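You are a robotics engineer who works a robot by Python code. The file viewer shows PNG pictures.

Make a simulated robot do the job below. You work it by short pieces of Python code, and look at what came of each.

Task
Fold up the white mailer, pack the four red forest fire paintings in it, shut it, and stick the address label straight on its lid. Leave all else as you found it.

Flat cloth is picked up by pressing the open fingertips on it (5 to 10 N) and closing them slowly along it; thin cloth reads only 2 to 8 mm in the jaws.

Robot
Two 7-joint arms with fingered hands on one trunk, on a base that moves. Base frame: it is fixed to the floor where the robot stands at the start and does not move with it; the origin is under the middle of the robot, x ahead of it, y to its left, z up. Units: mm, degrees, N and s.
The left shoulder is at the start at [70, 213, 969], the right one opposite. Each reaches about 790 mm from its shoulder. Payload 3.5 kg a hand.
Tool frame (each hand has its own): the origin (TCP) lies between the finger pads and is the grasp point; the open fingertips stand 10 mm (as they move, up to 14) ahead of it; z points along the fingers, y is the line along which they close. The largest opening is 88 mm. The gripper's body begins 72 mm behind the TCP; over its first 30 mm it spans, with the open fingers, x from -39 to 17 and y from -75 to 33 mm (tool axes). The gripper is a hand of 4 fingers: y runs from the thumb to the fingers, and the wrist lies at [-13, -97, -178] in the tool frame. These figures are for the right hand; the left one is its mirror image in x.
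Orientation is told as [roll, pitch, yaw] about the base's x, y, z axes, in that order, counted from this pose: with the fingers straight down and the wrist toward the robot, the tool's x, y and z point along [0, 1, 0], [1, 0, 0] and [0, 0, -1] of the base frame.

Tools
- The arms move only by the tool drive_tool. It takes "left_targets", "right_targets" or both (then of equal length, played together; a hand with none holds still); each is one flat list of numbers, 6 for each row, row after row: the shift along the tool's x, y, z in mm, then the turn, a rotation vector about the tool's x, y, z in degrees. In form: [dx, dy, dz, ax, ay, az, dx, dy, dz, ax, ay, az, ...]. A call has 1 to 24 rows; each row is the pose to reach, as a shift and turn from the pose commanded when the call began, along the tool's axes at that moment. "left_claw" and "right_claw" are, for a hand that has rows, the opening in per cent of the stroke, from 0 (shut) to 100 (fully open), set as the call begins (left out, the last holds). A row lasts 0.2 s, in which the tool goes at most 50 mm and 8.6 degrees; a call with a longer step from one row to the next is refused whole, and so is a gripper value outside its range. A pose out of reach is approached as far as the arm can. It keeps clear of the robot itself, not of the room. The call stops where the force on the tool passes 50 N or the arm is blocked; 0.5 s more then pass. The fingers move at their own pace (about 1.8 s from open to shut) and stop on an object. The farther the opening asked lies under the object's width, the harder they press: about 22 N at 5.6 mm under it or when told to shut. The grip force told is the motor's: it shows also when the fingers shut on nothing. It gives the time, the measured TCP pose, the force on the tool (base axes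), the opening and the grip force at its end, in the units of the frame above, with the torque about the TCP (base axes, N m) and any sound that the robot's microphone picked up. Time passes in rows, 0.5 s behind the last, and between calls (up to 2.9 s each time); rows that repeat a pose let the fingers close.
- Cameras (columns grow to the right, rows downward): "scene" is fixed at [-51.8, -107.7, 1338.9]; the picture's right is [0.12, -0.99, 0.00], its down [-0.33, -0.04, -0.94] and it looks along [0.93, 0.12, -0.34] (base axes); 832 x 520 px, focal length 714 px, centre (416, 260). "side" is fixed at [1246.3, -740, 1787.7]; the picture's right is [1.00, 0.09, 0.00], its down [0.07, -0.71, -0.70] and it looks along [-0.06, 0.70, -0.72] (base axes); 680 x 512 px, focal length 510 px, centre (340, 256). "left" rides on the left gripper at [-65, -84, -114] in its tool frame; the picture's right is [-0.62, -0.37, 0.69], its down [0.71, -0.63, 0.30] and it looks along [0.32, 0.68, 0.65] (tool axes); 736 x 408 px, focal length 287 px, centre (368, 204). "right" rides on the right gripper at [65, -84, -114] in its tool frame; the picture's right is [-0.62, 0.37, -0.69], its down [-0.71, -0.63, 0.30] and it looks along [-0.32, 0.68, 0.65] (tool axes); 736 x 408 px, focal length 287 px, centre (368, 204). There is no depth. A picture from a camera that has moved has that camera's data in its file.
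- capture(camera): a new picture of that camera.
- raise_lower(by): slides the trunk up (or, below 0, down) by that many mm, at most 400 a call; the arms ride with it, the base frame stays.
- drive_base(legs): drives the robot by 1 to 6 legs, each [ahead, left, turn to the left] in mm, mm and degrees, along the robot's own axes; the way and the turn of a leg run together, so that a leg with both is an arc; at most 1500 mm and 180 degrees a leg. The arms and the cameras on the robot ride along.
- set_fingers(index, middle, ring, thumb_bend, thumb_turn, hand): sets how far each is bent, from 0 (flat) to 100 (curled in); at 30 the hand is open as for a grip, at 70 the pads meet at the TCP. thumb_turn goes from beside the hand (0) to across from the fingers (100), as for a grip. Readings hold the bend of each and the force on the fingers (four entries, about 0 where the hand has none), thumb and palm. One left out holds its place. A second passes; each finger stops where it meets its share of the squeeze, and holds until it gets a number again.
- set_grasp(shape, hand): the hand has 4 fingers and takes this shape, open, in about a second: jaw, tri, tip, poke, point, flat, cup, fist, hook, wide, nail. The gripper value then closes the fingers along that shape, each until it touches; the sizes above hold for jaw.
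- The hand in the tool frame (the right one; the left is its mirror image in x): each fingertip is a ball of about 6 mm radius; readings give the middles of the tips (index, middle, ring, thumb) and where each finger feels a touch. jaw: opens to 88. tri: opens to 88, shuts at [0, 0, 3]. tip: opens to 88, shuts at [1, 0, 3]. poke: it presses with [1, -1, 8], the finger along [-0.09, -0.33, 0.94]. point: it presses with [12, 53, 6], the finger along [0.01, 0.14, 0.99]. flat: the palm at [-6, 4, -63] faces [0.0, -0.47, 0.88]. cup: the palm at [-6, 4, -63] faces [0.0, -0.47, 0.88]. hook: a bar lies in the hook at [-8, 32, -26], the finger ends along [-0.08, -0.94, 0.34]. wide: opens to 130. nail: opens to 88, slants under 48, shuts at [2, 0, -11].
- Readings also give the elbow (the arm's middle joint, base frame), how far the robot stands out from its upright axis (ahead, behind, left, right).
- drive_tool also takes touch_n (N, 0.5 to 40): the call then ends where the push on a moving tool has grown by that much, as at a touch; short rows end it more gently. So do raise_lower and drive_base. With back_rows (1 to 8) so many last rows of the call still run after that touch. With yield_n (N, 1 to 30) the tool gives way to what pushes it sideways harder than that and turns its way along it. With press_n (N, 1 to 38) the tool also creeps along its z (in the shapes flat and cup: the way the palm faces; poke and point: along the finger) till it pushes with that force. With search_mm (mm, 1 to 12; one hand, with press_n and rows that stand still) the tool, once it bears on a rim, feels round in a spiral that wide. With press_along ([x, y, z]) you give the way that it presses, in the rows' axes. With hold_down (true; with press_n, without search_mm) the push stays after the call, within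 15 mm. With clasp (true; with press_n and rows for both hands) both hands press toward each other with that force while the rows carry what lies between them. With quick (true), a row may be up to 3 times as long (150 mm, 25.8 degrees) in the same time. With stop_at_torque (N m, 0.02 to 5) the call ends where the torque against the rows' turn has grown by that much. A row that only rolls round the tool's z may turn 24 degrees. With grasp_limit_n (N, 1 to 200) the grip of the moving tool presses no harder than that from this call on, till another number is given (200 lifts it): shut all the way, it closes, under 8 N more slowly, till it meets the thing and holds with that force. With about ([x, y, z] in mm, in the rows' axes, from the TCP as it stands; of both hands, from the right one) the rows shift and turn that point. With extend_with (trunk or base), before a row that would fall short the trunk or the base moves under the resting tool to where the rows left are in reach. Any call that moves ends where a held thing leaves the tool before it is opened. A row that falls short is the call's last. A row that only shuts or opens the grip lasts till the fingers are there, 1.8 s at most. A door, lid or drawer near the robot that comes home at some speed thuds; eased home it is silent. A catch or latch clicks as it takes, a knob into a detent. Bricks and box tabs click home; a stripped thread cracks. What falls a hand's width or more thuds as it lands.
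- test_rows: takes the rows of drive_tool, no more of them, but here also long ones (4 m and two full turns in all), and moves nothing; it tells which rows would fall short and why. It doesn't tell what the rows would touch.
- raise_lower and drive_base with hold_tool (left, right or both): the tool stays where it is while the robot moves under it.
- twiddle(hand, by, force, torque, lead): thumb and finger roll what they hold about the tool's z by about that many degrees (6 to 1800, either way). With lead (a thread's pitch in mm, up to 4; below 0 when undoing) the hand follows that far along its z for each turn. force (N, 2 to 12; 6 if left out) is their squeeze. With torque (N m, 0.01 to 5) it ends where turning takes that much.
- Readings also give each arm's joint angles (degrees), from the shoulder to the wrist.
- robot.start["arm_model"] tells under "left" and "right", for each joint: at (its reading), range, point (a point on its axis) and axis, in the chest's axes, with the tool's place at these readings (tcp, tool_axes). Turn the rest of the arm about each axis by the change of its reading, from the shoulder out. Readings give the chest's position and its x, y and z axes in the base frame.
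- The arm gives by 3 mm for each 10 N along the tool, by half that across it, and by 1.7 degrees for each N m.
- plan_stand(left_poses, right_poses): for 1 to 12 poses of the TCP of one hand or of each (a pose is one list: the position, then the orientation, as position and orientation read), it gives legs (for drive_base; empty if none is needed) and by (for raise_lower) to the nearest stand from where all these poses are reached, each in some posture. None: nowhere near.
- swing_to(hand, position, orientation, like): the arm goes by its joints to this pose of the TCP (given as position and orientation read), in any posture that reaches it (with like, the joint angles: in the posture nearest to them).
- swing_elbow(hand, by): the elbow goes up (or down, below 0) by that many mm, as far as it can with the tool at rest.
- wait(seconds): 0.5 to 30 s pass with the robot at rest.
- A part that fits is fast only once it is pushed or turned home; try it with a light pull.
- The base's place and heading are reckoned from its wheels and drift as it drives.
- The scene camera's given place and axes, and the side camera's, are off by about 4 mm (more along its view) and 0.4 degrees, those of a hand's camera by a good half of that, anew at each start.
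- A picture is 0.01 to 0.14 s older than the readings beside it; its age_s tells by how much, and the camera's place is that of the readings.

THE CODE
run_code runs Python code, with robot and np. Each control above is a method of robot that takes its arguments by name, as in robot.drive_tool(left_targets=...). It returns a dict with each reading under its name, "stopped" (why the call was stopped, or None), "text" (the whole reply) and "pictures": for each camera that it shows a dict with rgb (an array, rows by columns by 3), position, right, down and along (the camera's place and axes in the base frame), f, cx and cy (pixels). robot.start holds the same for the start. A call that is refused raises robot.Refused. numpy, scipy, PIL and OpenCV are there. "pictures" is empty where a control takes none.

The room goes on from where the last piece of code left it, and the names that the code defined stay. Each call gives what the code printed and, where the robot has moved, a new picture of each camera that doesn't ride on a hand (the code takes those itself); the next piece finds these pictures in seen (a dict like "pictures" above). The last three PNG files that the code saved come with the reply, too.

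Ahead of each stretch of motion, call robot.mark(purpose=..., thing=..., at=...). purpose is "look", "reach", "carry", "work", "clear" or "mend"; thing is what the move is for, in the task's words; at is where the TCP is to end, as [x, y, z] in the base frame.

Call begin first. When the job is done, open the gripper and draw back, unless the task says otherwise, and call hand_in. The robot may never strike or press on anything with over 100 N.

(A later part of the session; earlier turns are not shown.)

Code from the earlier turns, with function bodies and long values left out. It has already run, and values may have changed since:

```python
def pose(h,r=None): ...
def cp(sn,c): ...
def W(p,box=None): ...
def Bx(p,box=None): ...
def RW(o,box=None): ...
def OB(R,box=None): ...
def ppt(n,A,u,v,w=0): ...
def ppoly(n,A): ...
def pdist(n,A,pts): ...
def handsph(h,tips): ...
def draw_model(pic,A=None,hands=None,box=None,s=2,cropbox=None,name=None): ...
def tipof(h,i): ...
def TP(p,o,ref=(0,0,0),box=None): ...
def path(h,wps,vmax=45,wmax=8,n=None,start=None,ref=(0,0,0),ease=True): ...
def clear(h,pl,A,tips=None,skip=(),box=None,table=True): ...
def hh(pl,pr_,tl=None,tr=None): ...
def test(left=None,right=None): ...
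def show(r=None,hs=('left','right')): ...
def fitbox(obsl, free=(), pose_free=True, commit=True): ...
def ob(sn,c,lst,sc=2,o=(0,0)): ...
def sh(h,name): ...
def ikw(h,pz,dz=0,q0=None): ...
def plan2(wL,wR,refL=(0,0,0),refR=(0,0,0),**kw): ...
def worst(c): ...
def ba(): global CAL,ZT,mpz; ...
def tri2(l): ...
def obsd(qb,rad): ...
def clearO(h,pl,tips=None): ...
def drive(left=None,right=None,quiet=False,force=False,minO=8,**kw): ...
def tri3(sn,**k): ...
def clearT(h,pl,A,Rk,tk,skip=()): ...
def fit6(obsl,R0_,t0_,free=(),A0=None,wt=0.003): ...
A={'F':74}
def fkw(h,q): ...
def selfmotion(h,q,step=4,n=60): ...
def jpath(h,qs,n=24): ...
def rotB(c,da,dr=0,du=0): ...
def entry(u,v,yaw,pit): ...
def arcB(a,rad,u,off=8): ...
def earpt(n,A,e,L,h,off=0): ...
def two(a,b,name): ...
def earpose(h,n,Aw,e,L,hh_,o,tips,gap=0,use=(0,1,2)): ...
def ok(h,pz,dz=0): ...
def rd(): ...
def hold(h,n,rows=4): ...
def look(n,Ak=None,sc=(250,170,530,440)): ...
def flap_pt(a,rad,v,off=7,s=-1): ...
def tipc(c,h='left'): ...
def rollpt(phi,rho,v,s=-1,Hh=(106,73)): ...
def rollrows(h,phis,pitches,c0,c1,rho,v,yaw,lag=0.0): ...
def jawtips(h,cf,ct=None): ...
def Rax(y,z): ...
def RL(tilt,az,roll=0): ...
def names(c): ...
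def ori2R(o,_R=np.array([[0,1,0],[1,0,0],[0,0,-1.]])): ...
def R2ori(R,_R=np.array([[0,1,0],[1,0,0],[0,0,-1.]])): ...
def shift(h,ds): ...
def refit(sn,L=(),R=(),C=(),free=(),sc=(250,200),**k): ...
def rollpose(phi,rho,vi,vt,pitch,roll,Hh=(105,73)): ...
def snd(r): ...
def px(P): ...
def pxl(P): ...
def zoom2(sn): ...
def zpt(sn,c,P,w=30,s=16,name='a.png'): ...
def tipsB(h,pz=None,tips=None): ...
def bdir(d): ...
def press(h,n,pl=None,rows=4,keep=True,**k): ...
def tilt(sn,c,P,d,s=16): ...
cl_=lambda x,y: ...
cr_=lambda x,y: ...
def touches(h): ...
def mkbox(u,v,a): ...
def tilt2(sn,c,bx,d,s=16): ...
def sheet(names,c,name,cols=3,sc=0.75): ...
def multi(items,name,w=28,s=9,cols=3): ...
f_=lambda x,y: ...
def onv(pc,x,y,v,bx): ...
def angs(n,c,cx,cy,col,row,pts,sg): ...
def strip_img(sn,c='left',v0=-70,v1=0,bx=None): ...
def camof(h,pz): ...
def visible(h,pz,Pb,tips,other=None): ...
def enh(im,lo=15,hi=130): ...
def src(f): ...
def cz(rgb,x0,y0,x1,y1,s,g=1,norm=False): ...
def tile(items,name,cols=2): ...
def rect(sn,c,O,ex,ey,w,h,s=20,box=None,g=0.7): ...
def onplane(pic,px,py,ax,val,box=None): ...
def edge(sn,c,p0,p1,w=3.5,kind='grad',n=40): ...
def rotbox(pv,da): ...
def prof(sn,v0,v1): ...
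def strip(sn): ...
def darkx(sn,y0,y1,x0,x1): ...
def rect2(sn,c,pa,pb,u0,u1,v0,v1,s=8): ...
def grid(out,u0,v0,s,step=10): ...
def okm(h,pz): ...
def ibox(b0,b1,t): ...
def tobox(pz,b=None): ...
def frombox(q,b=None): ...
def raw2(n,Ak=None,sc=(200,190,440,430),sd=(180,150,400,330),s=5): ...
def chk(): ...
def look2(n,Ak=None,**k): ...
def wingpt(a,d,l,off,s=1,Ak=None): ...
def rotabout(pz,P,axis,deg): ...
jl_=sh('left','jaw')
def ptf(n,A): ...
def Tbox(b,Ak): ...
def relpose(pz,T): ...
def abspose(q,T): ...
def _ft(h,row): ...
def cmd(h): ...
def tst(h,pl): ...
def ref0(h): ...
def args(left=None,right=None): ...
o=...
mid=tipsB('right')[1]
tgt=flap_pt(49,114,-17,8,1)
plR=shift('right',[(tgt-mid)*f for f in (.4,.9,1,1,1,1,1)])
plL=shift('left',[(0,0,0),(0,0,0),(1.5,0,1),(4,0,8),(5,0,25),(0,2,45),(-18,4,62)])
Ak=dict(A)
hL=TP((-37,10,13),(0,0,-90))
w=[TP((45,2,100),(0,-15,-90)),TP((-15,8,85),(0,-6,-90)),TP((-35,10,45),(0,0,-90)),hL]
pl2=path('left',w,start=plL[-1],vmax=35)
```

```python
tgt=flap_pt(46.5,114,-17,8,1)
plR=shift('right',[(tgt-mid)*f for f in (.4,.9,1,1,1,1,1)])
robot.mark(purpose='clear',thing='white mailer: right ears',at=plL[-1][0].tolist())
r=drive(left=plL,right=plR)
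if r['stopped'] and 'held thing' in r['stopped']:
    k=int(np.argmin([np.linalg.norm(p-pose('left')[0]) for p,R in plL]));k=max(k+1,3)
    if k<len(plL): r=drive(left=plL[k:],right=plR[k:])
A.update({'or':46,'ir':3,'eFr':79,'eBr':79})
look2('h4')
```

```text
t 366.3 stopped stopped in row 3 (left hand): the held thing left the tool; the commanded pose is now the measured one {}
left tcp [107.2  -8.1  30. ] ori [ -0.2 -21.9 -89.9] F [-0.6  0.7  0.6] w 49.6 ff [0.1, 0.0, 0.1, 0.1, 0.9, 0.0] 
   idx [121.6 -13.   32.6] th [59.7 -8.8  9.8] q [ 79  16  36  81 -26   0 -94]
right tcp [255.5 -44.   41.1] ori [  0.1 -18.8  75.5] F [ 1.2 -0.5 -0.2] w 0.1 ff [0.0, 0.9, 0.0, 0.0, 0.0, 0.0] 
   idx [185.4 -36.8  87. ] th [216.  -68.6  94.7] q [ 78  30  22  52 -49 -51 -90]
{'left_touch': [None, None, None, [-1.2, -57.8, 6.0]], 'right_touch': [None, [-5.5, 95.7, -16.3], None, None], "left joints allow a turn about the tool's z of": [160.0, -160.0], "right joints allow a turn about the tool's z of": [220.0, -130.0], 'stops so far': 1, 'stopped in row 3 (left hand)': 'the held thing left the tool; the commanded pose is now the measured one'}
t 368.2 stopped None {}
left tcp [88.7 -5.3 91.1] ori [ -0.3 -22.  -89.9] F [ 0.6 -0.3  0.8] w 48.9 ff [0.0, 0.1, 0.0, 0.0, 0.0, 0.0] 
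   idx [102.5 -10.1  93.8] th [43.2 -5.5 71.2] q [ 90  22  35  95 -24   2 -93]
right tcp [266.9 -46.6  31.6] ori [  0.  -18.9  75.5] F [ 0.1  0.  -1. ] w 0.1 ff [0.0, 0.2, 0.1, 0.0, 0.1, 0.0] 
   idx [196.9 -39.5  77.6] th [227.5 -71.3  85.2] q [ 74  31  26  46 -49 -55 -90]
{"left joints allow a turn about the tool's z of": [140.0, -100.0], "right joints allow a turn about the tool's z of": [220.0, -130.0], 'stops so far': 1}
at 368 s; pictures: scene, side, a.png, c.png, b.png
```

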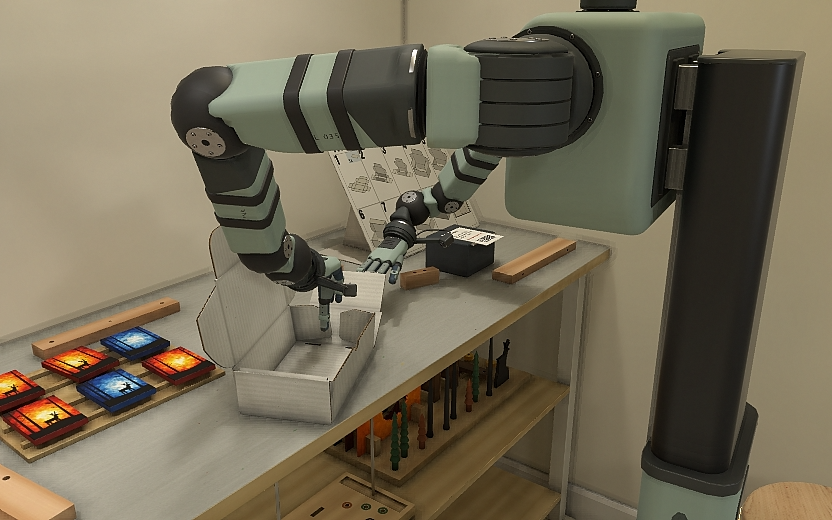

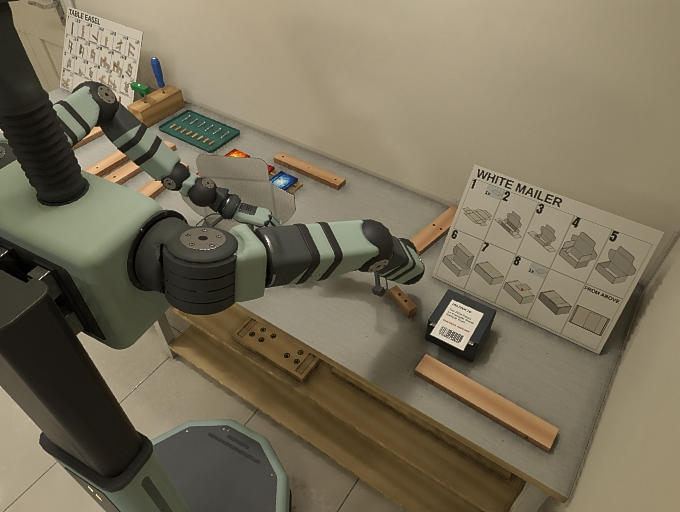

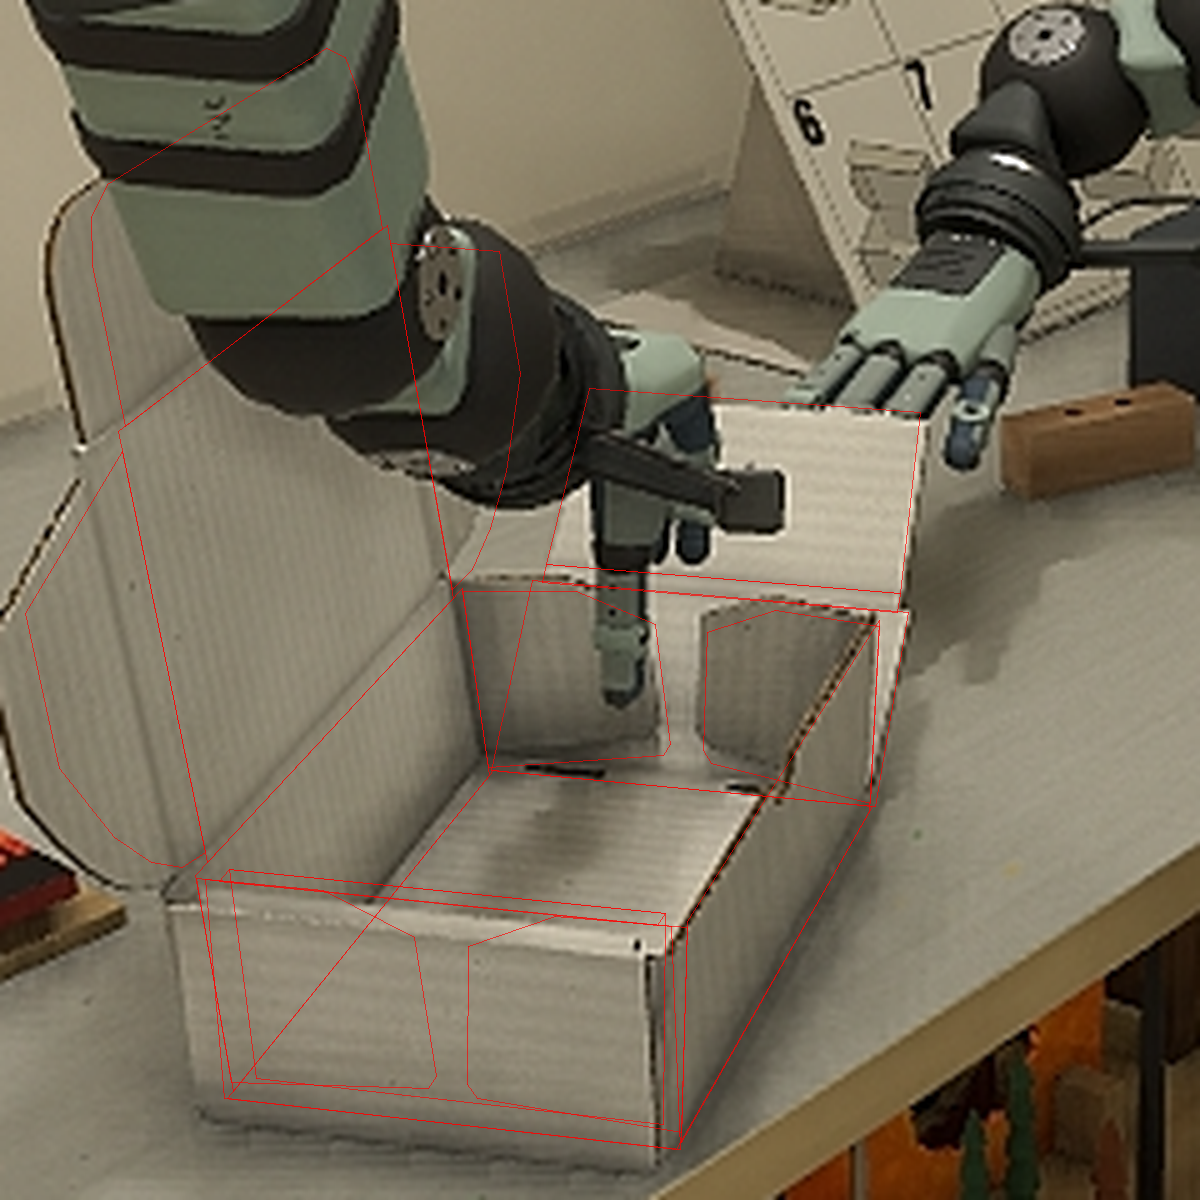

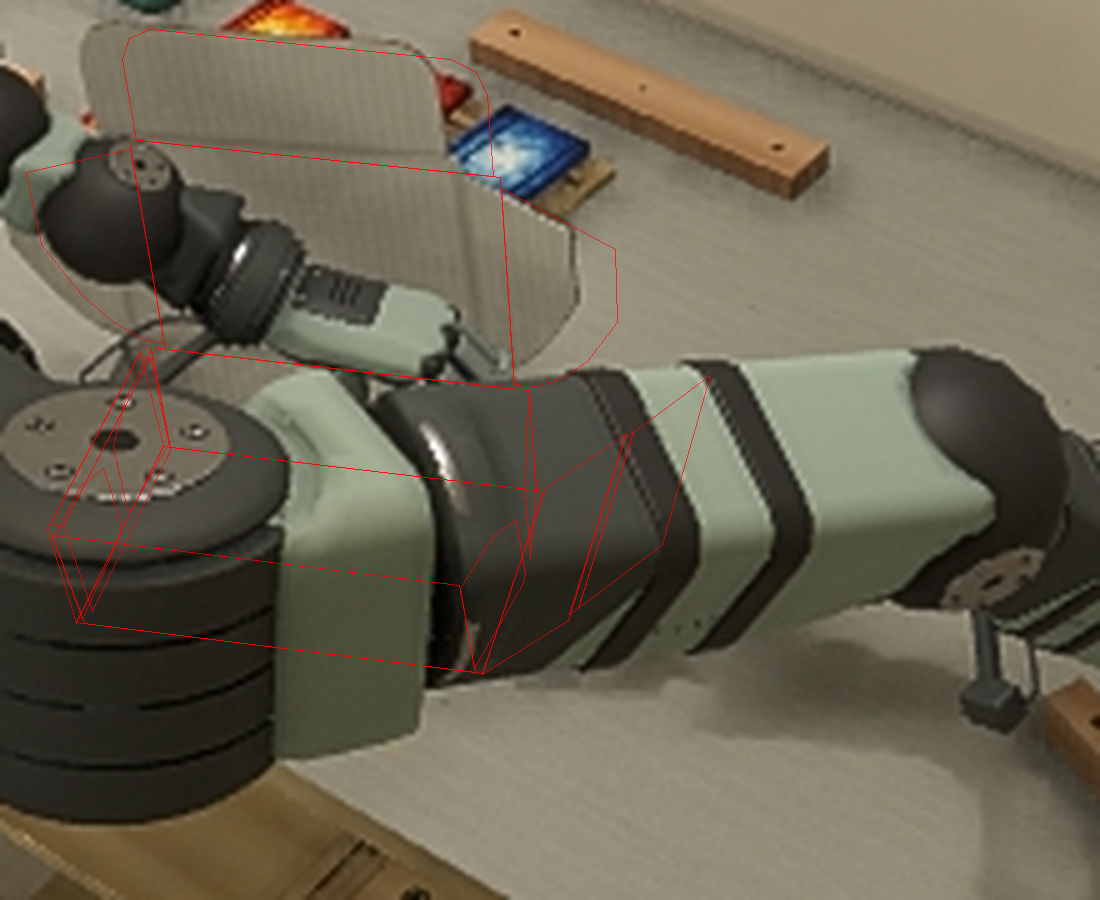

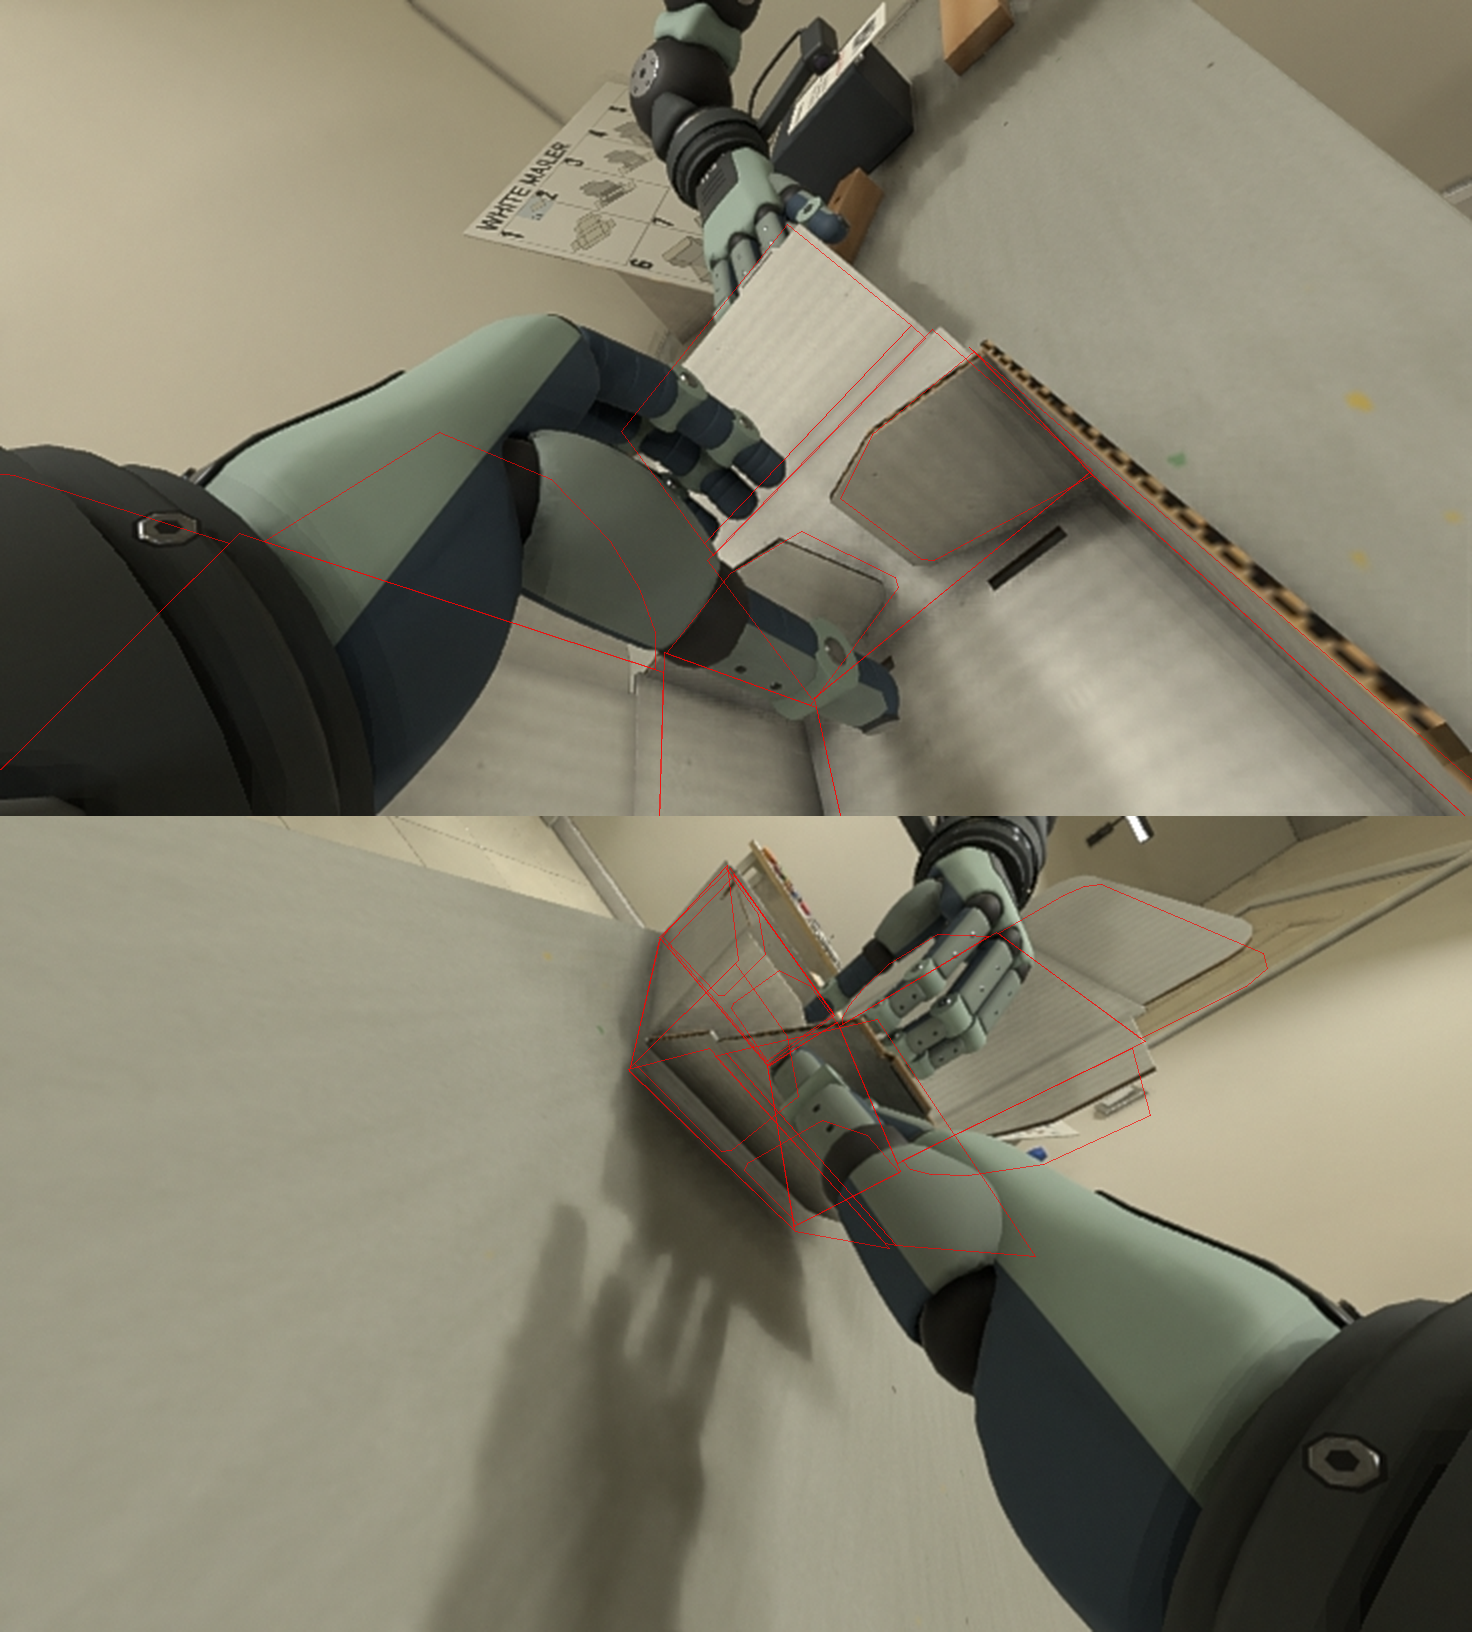

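```python
o=ob('h4','scene',[('lid',-97,266,80,447),('base',-109,-67,657,1168),('base',-109,67,201,1115),('ir',252.3,-61,925,420),('or',179,-68,908,610),('base',102,49,527,767),('base',102,22,604,774)],5,(200,190))
o+=ob('h4','side',[('tuck',93,266,446,160),('wr',158,238,575,228)],5,(180,150))
o+=ob('h4','left',[('base',102,-22,991,583),('base',102,-49,1064,530),('ir',252.3,-61,797,224),('F',105,-137,984,343),('or',179,-68,938,328)],2)
o+=ob('h4','right',[('base',109,-67,648,1041-816),('ir',252.3,-61,862,1020-816),('or',179,-68,712,1034-816)],2)
fitbox(o,free=('or','ir','B','tilt','z'))
raw2('h4',A);two(draw_model(cp('h4','left'),A,s=2),draw_model(cp('h4','right'),A,s=2),'b.png');show()
print(tipsB('left'),tipsB('right'));print(ppoly('base',A))
```

```text
box in BOX0 [-205.3    8.4    0. ] 20.44 {'or': np.float64(33.0), 'ir': np.float64(7.2), 'B': np.float64(84.9), 'tilt': np.float64(2.7), 'z': np.float64(1.2)} res [ 0.3  0.9  0.4 -0.2  1.2 -0.6  0.7  0.3  0.6  0.4  0.1  0.1 -0.   0.2  0.9 -0.5 -0.3 -0.1  0.8  0.8 -0.4 -0.2  0.1 -0.  -6.1  1.6  0.1 -0.9  0.3
 -0.2  0.  -0.1 -0.4 -0.3]
t 368.2 stopped None {}
left tcp [100.9  -3.9  91.1] ori [ -0.3 -22.  -89.3] F [ 0.6 -0.3  0.8] w 48.9 ff [0.0, 0.1, 0.0, 0.0, 0.0, 0.0] 
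   idx [114.7  -8.5  93.8] th [55.3 -4.6 71.2] q [ 90  22  35  95 -24   2 -93]
right tcp [279.5 -43.2  31.6] ori [ -0.  -18.9  76.1] F [ 0.1  0.  -1. ] w 0.1 ff [0.0, 0.2, 0.1, 0.0, 0.1, 0.0] 
   idx [209.4 -36.9  77.6] th [240.3 -68.4  85.2] q [ 74  31  26  46 -49 -55 -90]
{"left joints allow a turn about the tool's z of": [140.0, -100.0], "right joints allow a turn about the tool's z of": [220.0, -130.0], 'stops so far': 1}
[[114.7  -8.5  93.8]
 [113.9   4.9  92.8]
 [113.9  18.7  95.9]
 [ 55.3  -4.6  71.2]] [[209.4 -36.9  77.6]
 [204.4 -14.9  76. ]
 [216.7   0.2  77.9]
 [240.3 -68.4  85.2]]
[[-109.   -67.     2.3]
 [ 108.7  -67.    12.4]
 [ 108.7   67.    12.4]
 [-109.    67.     2.3]]
at 368 s; pictures: a.png, c.png, b.png
```

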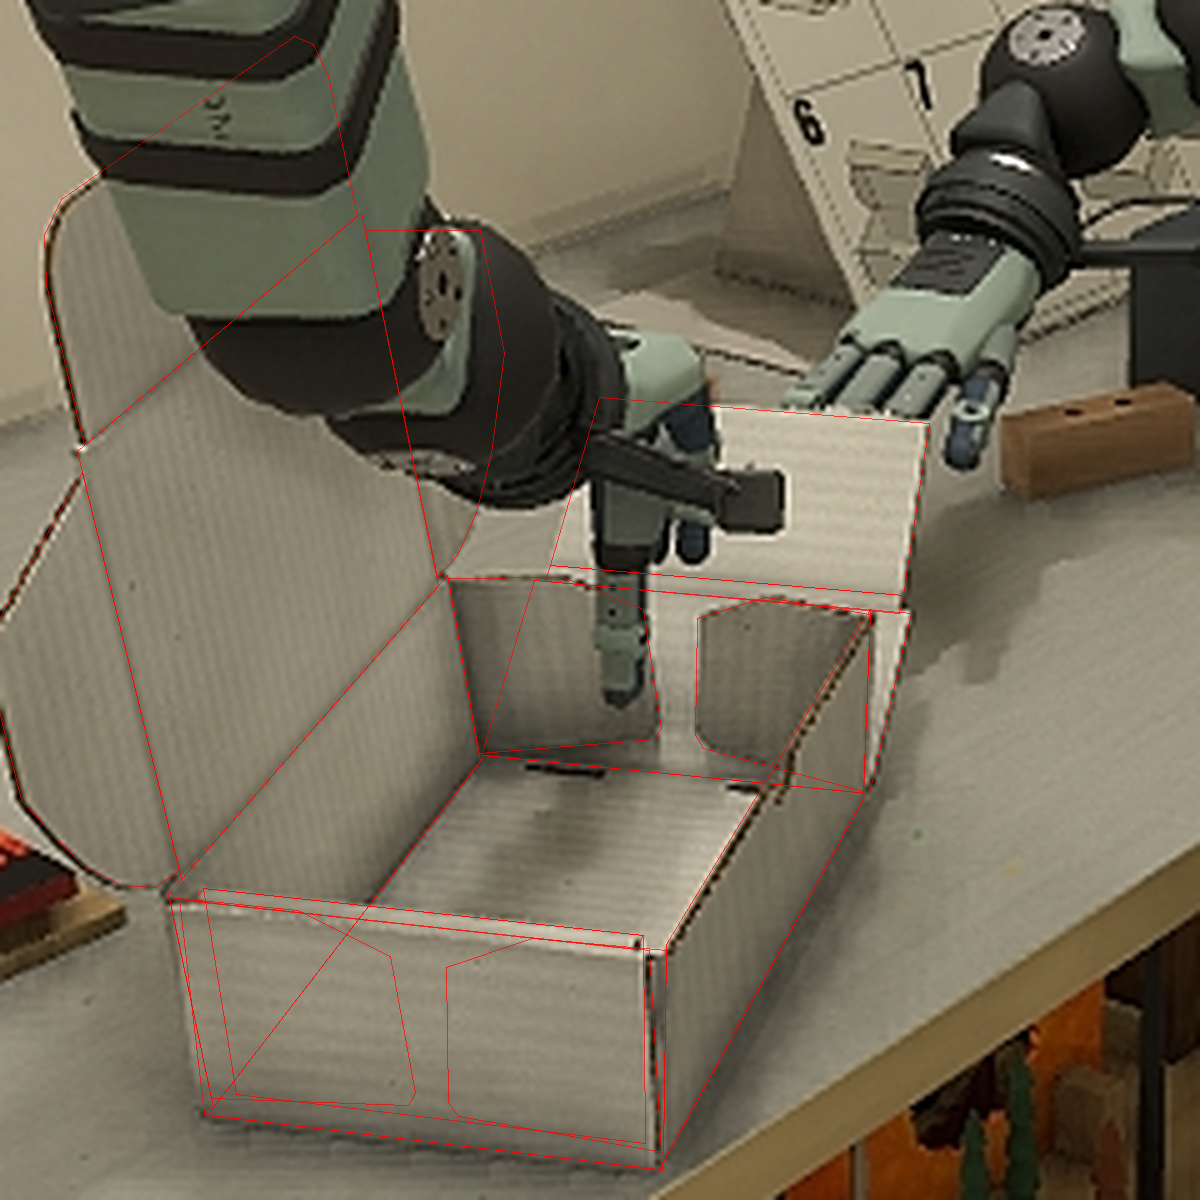

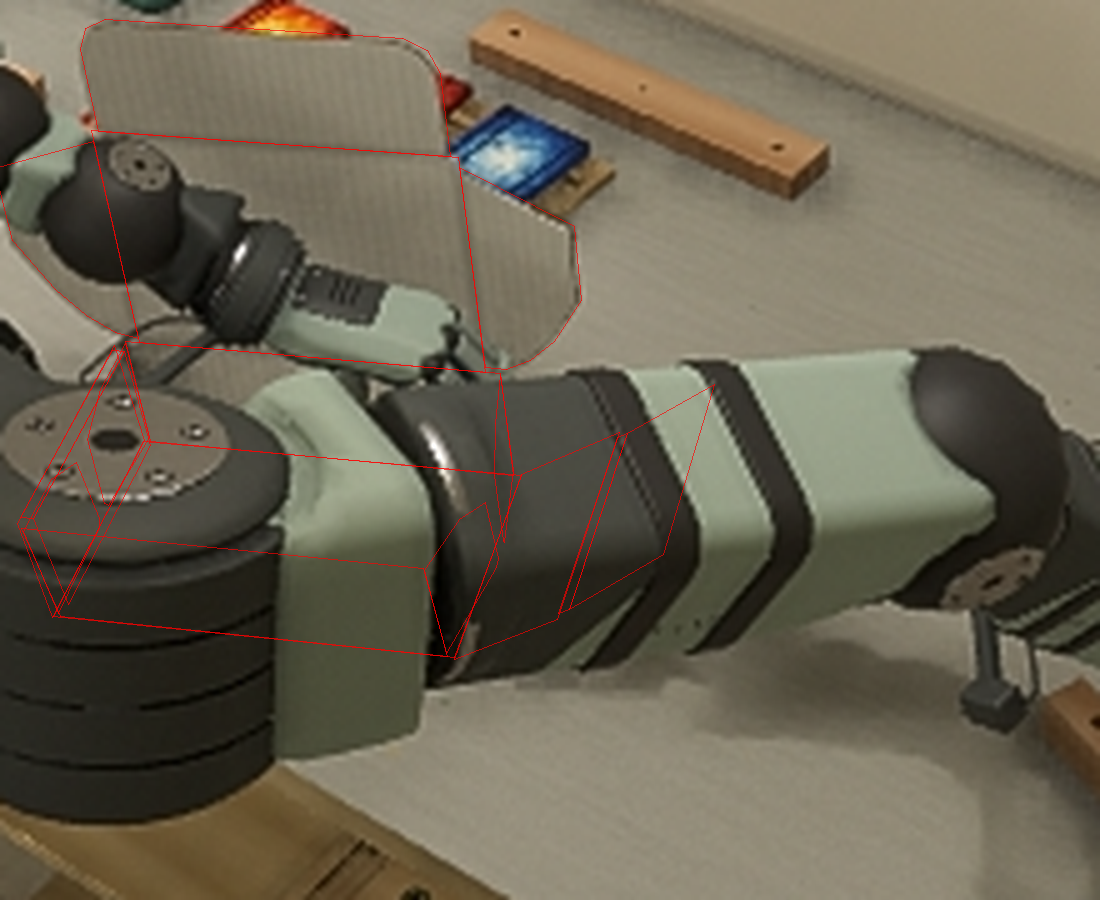

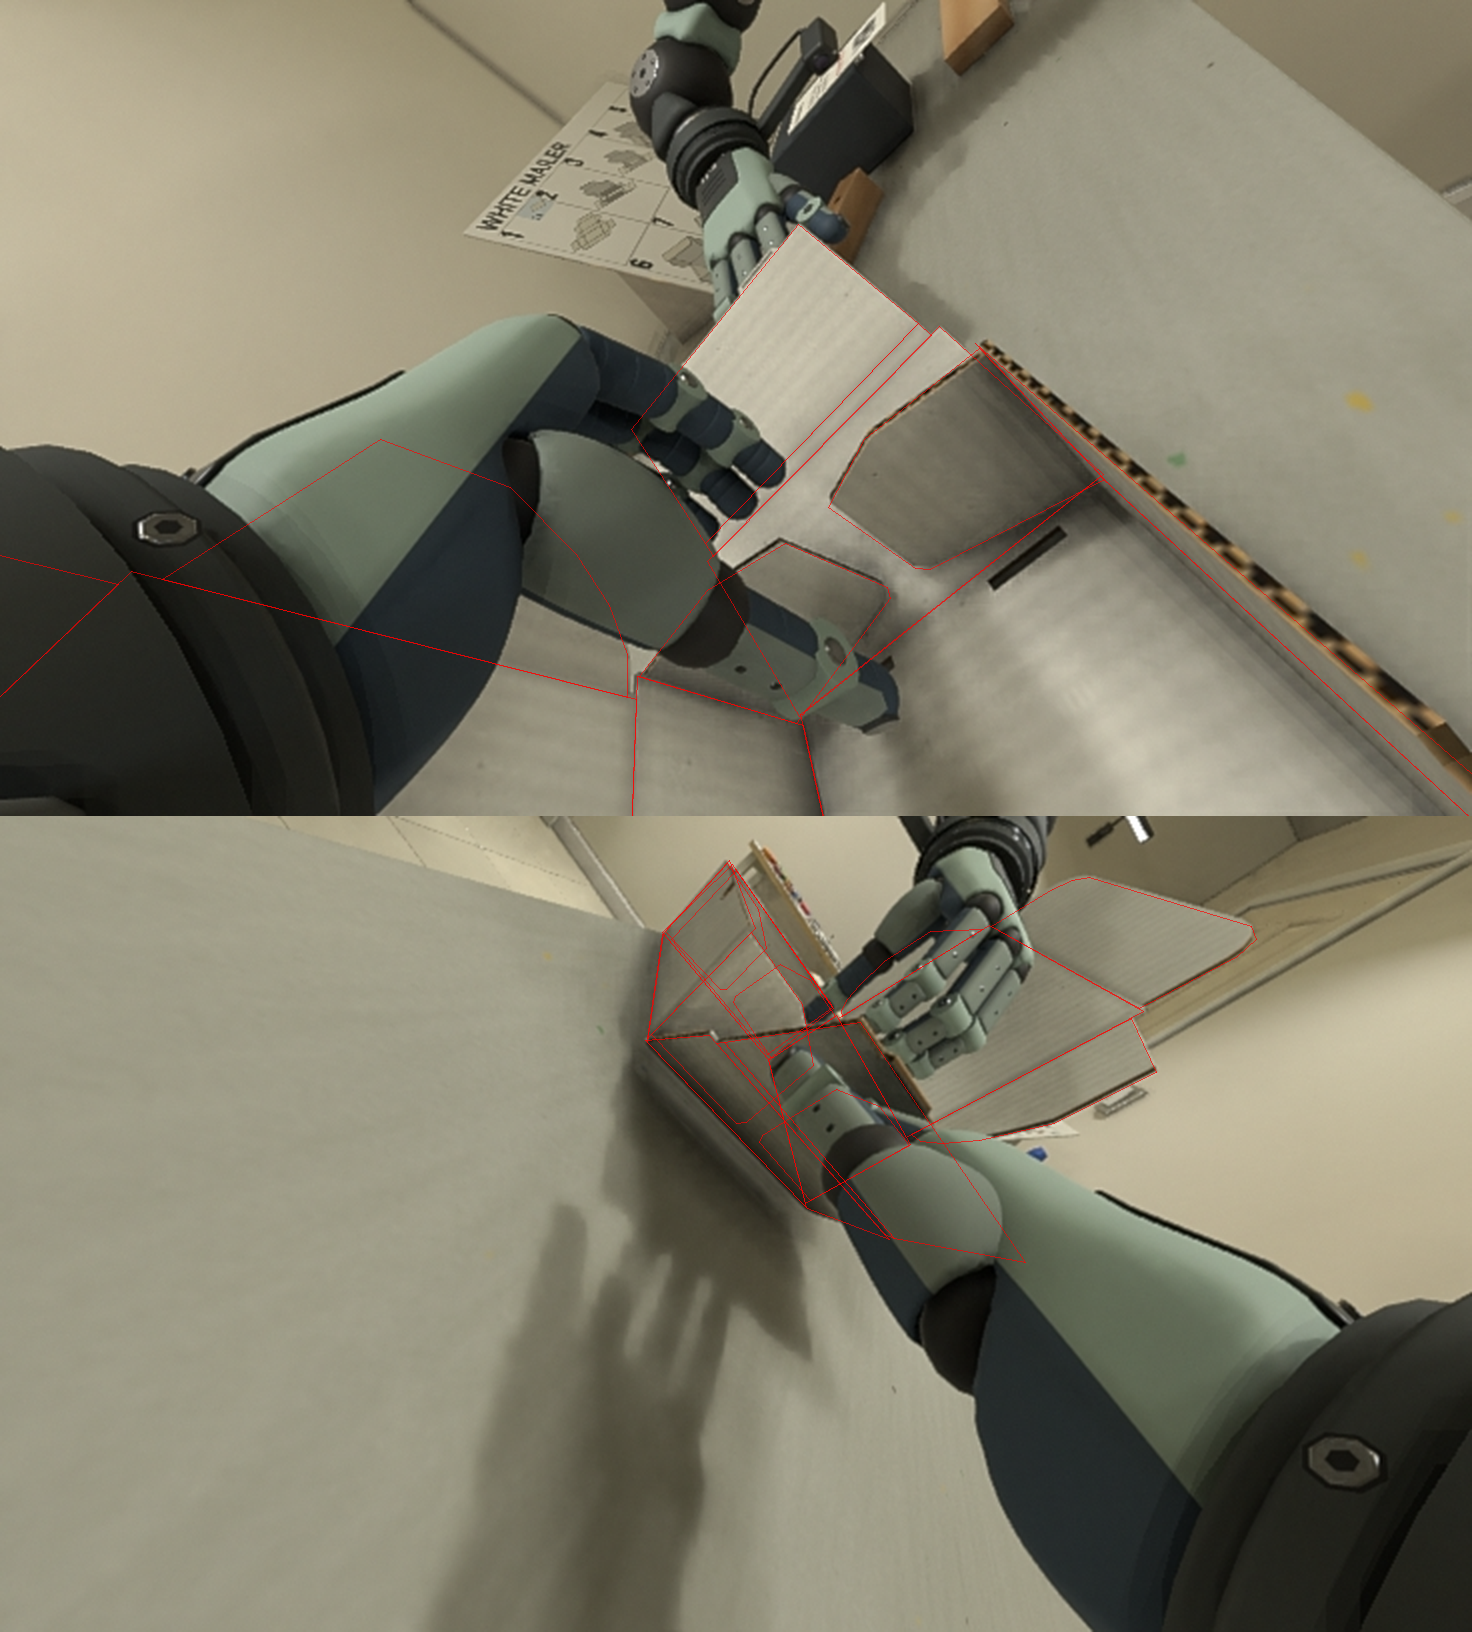

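```python
hL=TP((-36,10,17),(0,0,-90))
w=[TP((50,2,100),(0,-15,-90)),TP((-12,8,88),(0,-6,-90)),TP((-33,10,50),(0,0,-90)),hL]
pl2=path('left',w,vmax=30)
print(len(pl2),clear('left',pl2,A,jl_))
robot.mark(purpose='reach',thing='white mailer: floor',at=hL[0].tolist())
r=drive(left=pl2,left_claw=100)
robot.mark(purpose='work',thing='white mailer: hold the floor down',at=W((-36,10,11)).tolist())
r=press('left',12,rows=5);show(r)
A.update(tilt=0,z=0,ir=9);A['or']=39
look2('h5')
```

```text
8 [(34, 'ring0', 'lid'), (28, 'ringT', 'eBr'), (30, 'ring0', 'lid'), (28, 'ring0', 'lid'), (25, 'ring0', 'lid'), (16, 'thT', 'il'), (10, 'thT', 'il'), (-1, 'midT', 'base')]
t 370.3 stopped None {}
left tcp [-35.8   9.4  18.4] ori [  0.2   0.2 -89.8] F [0.1 0.4 0. ] w 78.8 ff [0.0, 0.2, 0.0, 0.0, 0.1, 0.0] 
   idx [14.5  5.  16.4] th [-85.5   9.   17.2] q [ 94  24  23  96 -12   0 -94]
{'right_touch': [None, [-6.1, 97.0, -17.3], None, None], "left joints allow a turn about the tool's z of": [130.0, -90.0], 'stops so far': 1}
t 371.8 stopped None {}
left tcp [-33.1   9.6   9.6] ori [  0.4  -1.1 -89.8] F [-3.1 -0.2 12.9] w 78.1 ff [0.0, 12.5, 0.0, 0.0, 0.3, 0.1] 
   idx [17.2  5.3  8.7] th [-82.8   9.3   7.3] q [ 92  24  23  94 -14  -1 -95]
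right tcp [279.  -44.2  32.9] ori [  0.  -18.8  76.1] F [ 0.9 -0.2 -0.6] w 0.1 ff [0.0, 0.6, 0.0, 0.1, 0.0, 0.1] 
   idx [208.8 -37.8  78.7] th [239.8 -69.3  86.4] q [ 73  31  27  46 -49 -56 -90]
{'left_mean force': [-1.87, -0.55, 7.69], 'left_still pressing with': 12, 'left_touch': [None, [7.0, 51.2, 9.1], None, [-0.5, -50.3, 7.1]], 'right_mean force': [0.42, -0.22, -0.59], 'right_touch': [None, [-5.7, 91.3, -21.3], None, None], "left joints allow a turn about the tool's z of": [160.0, -190.0], 'stops so far': 1}
at 372 s; pictures: scene, side, a.png, c.png, b.png
```

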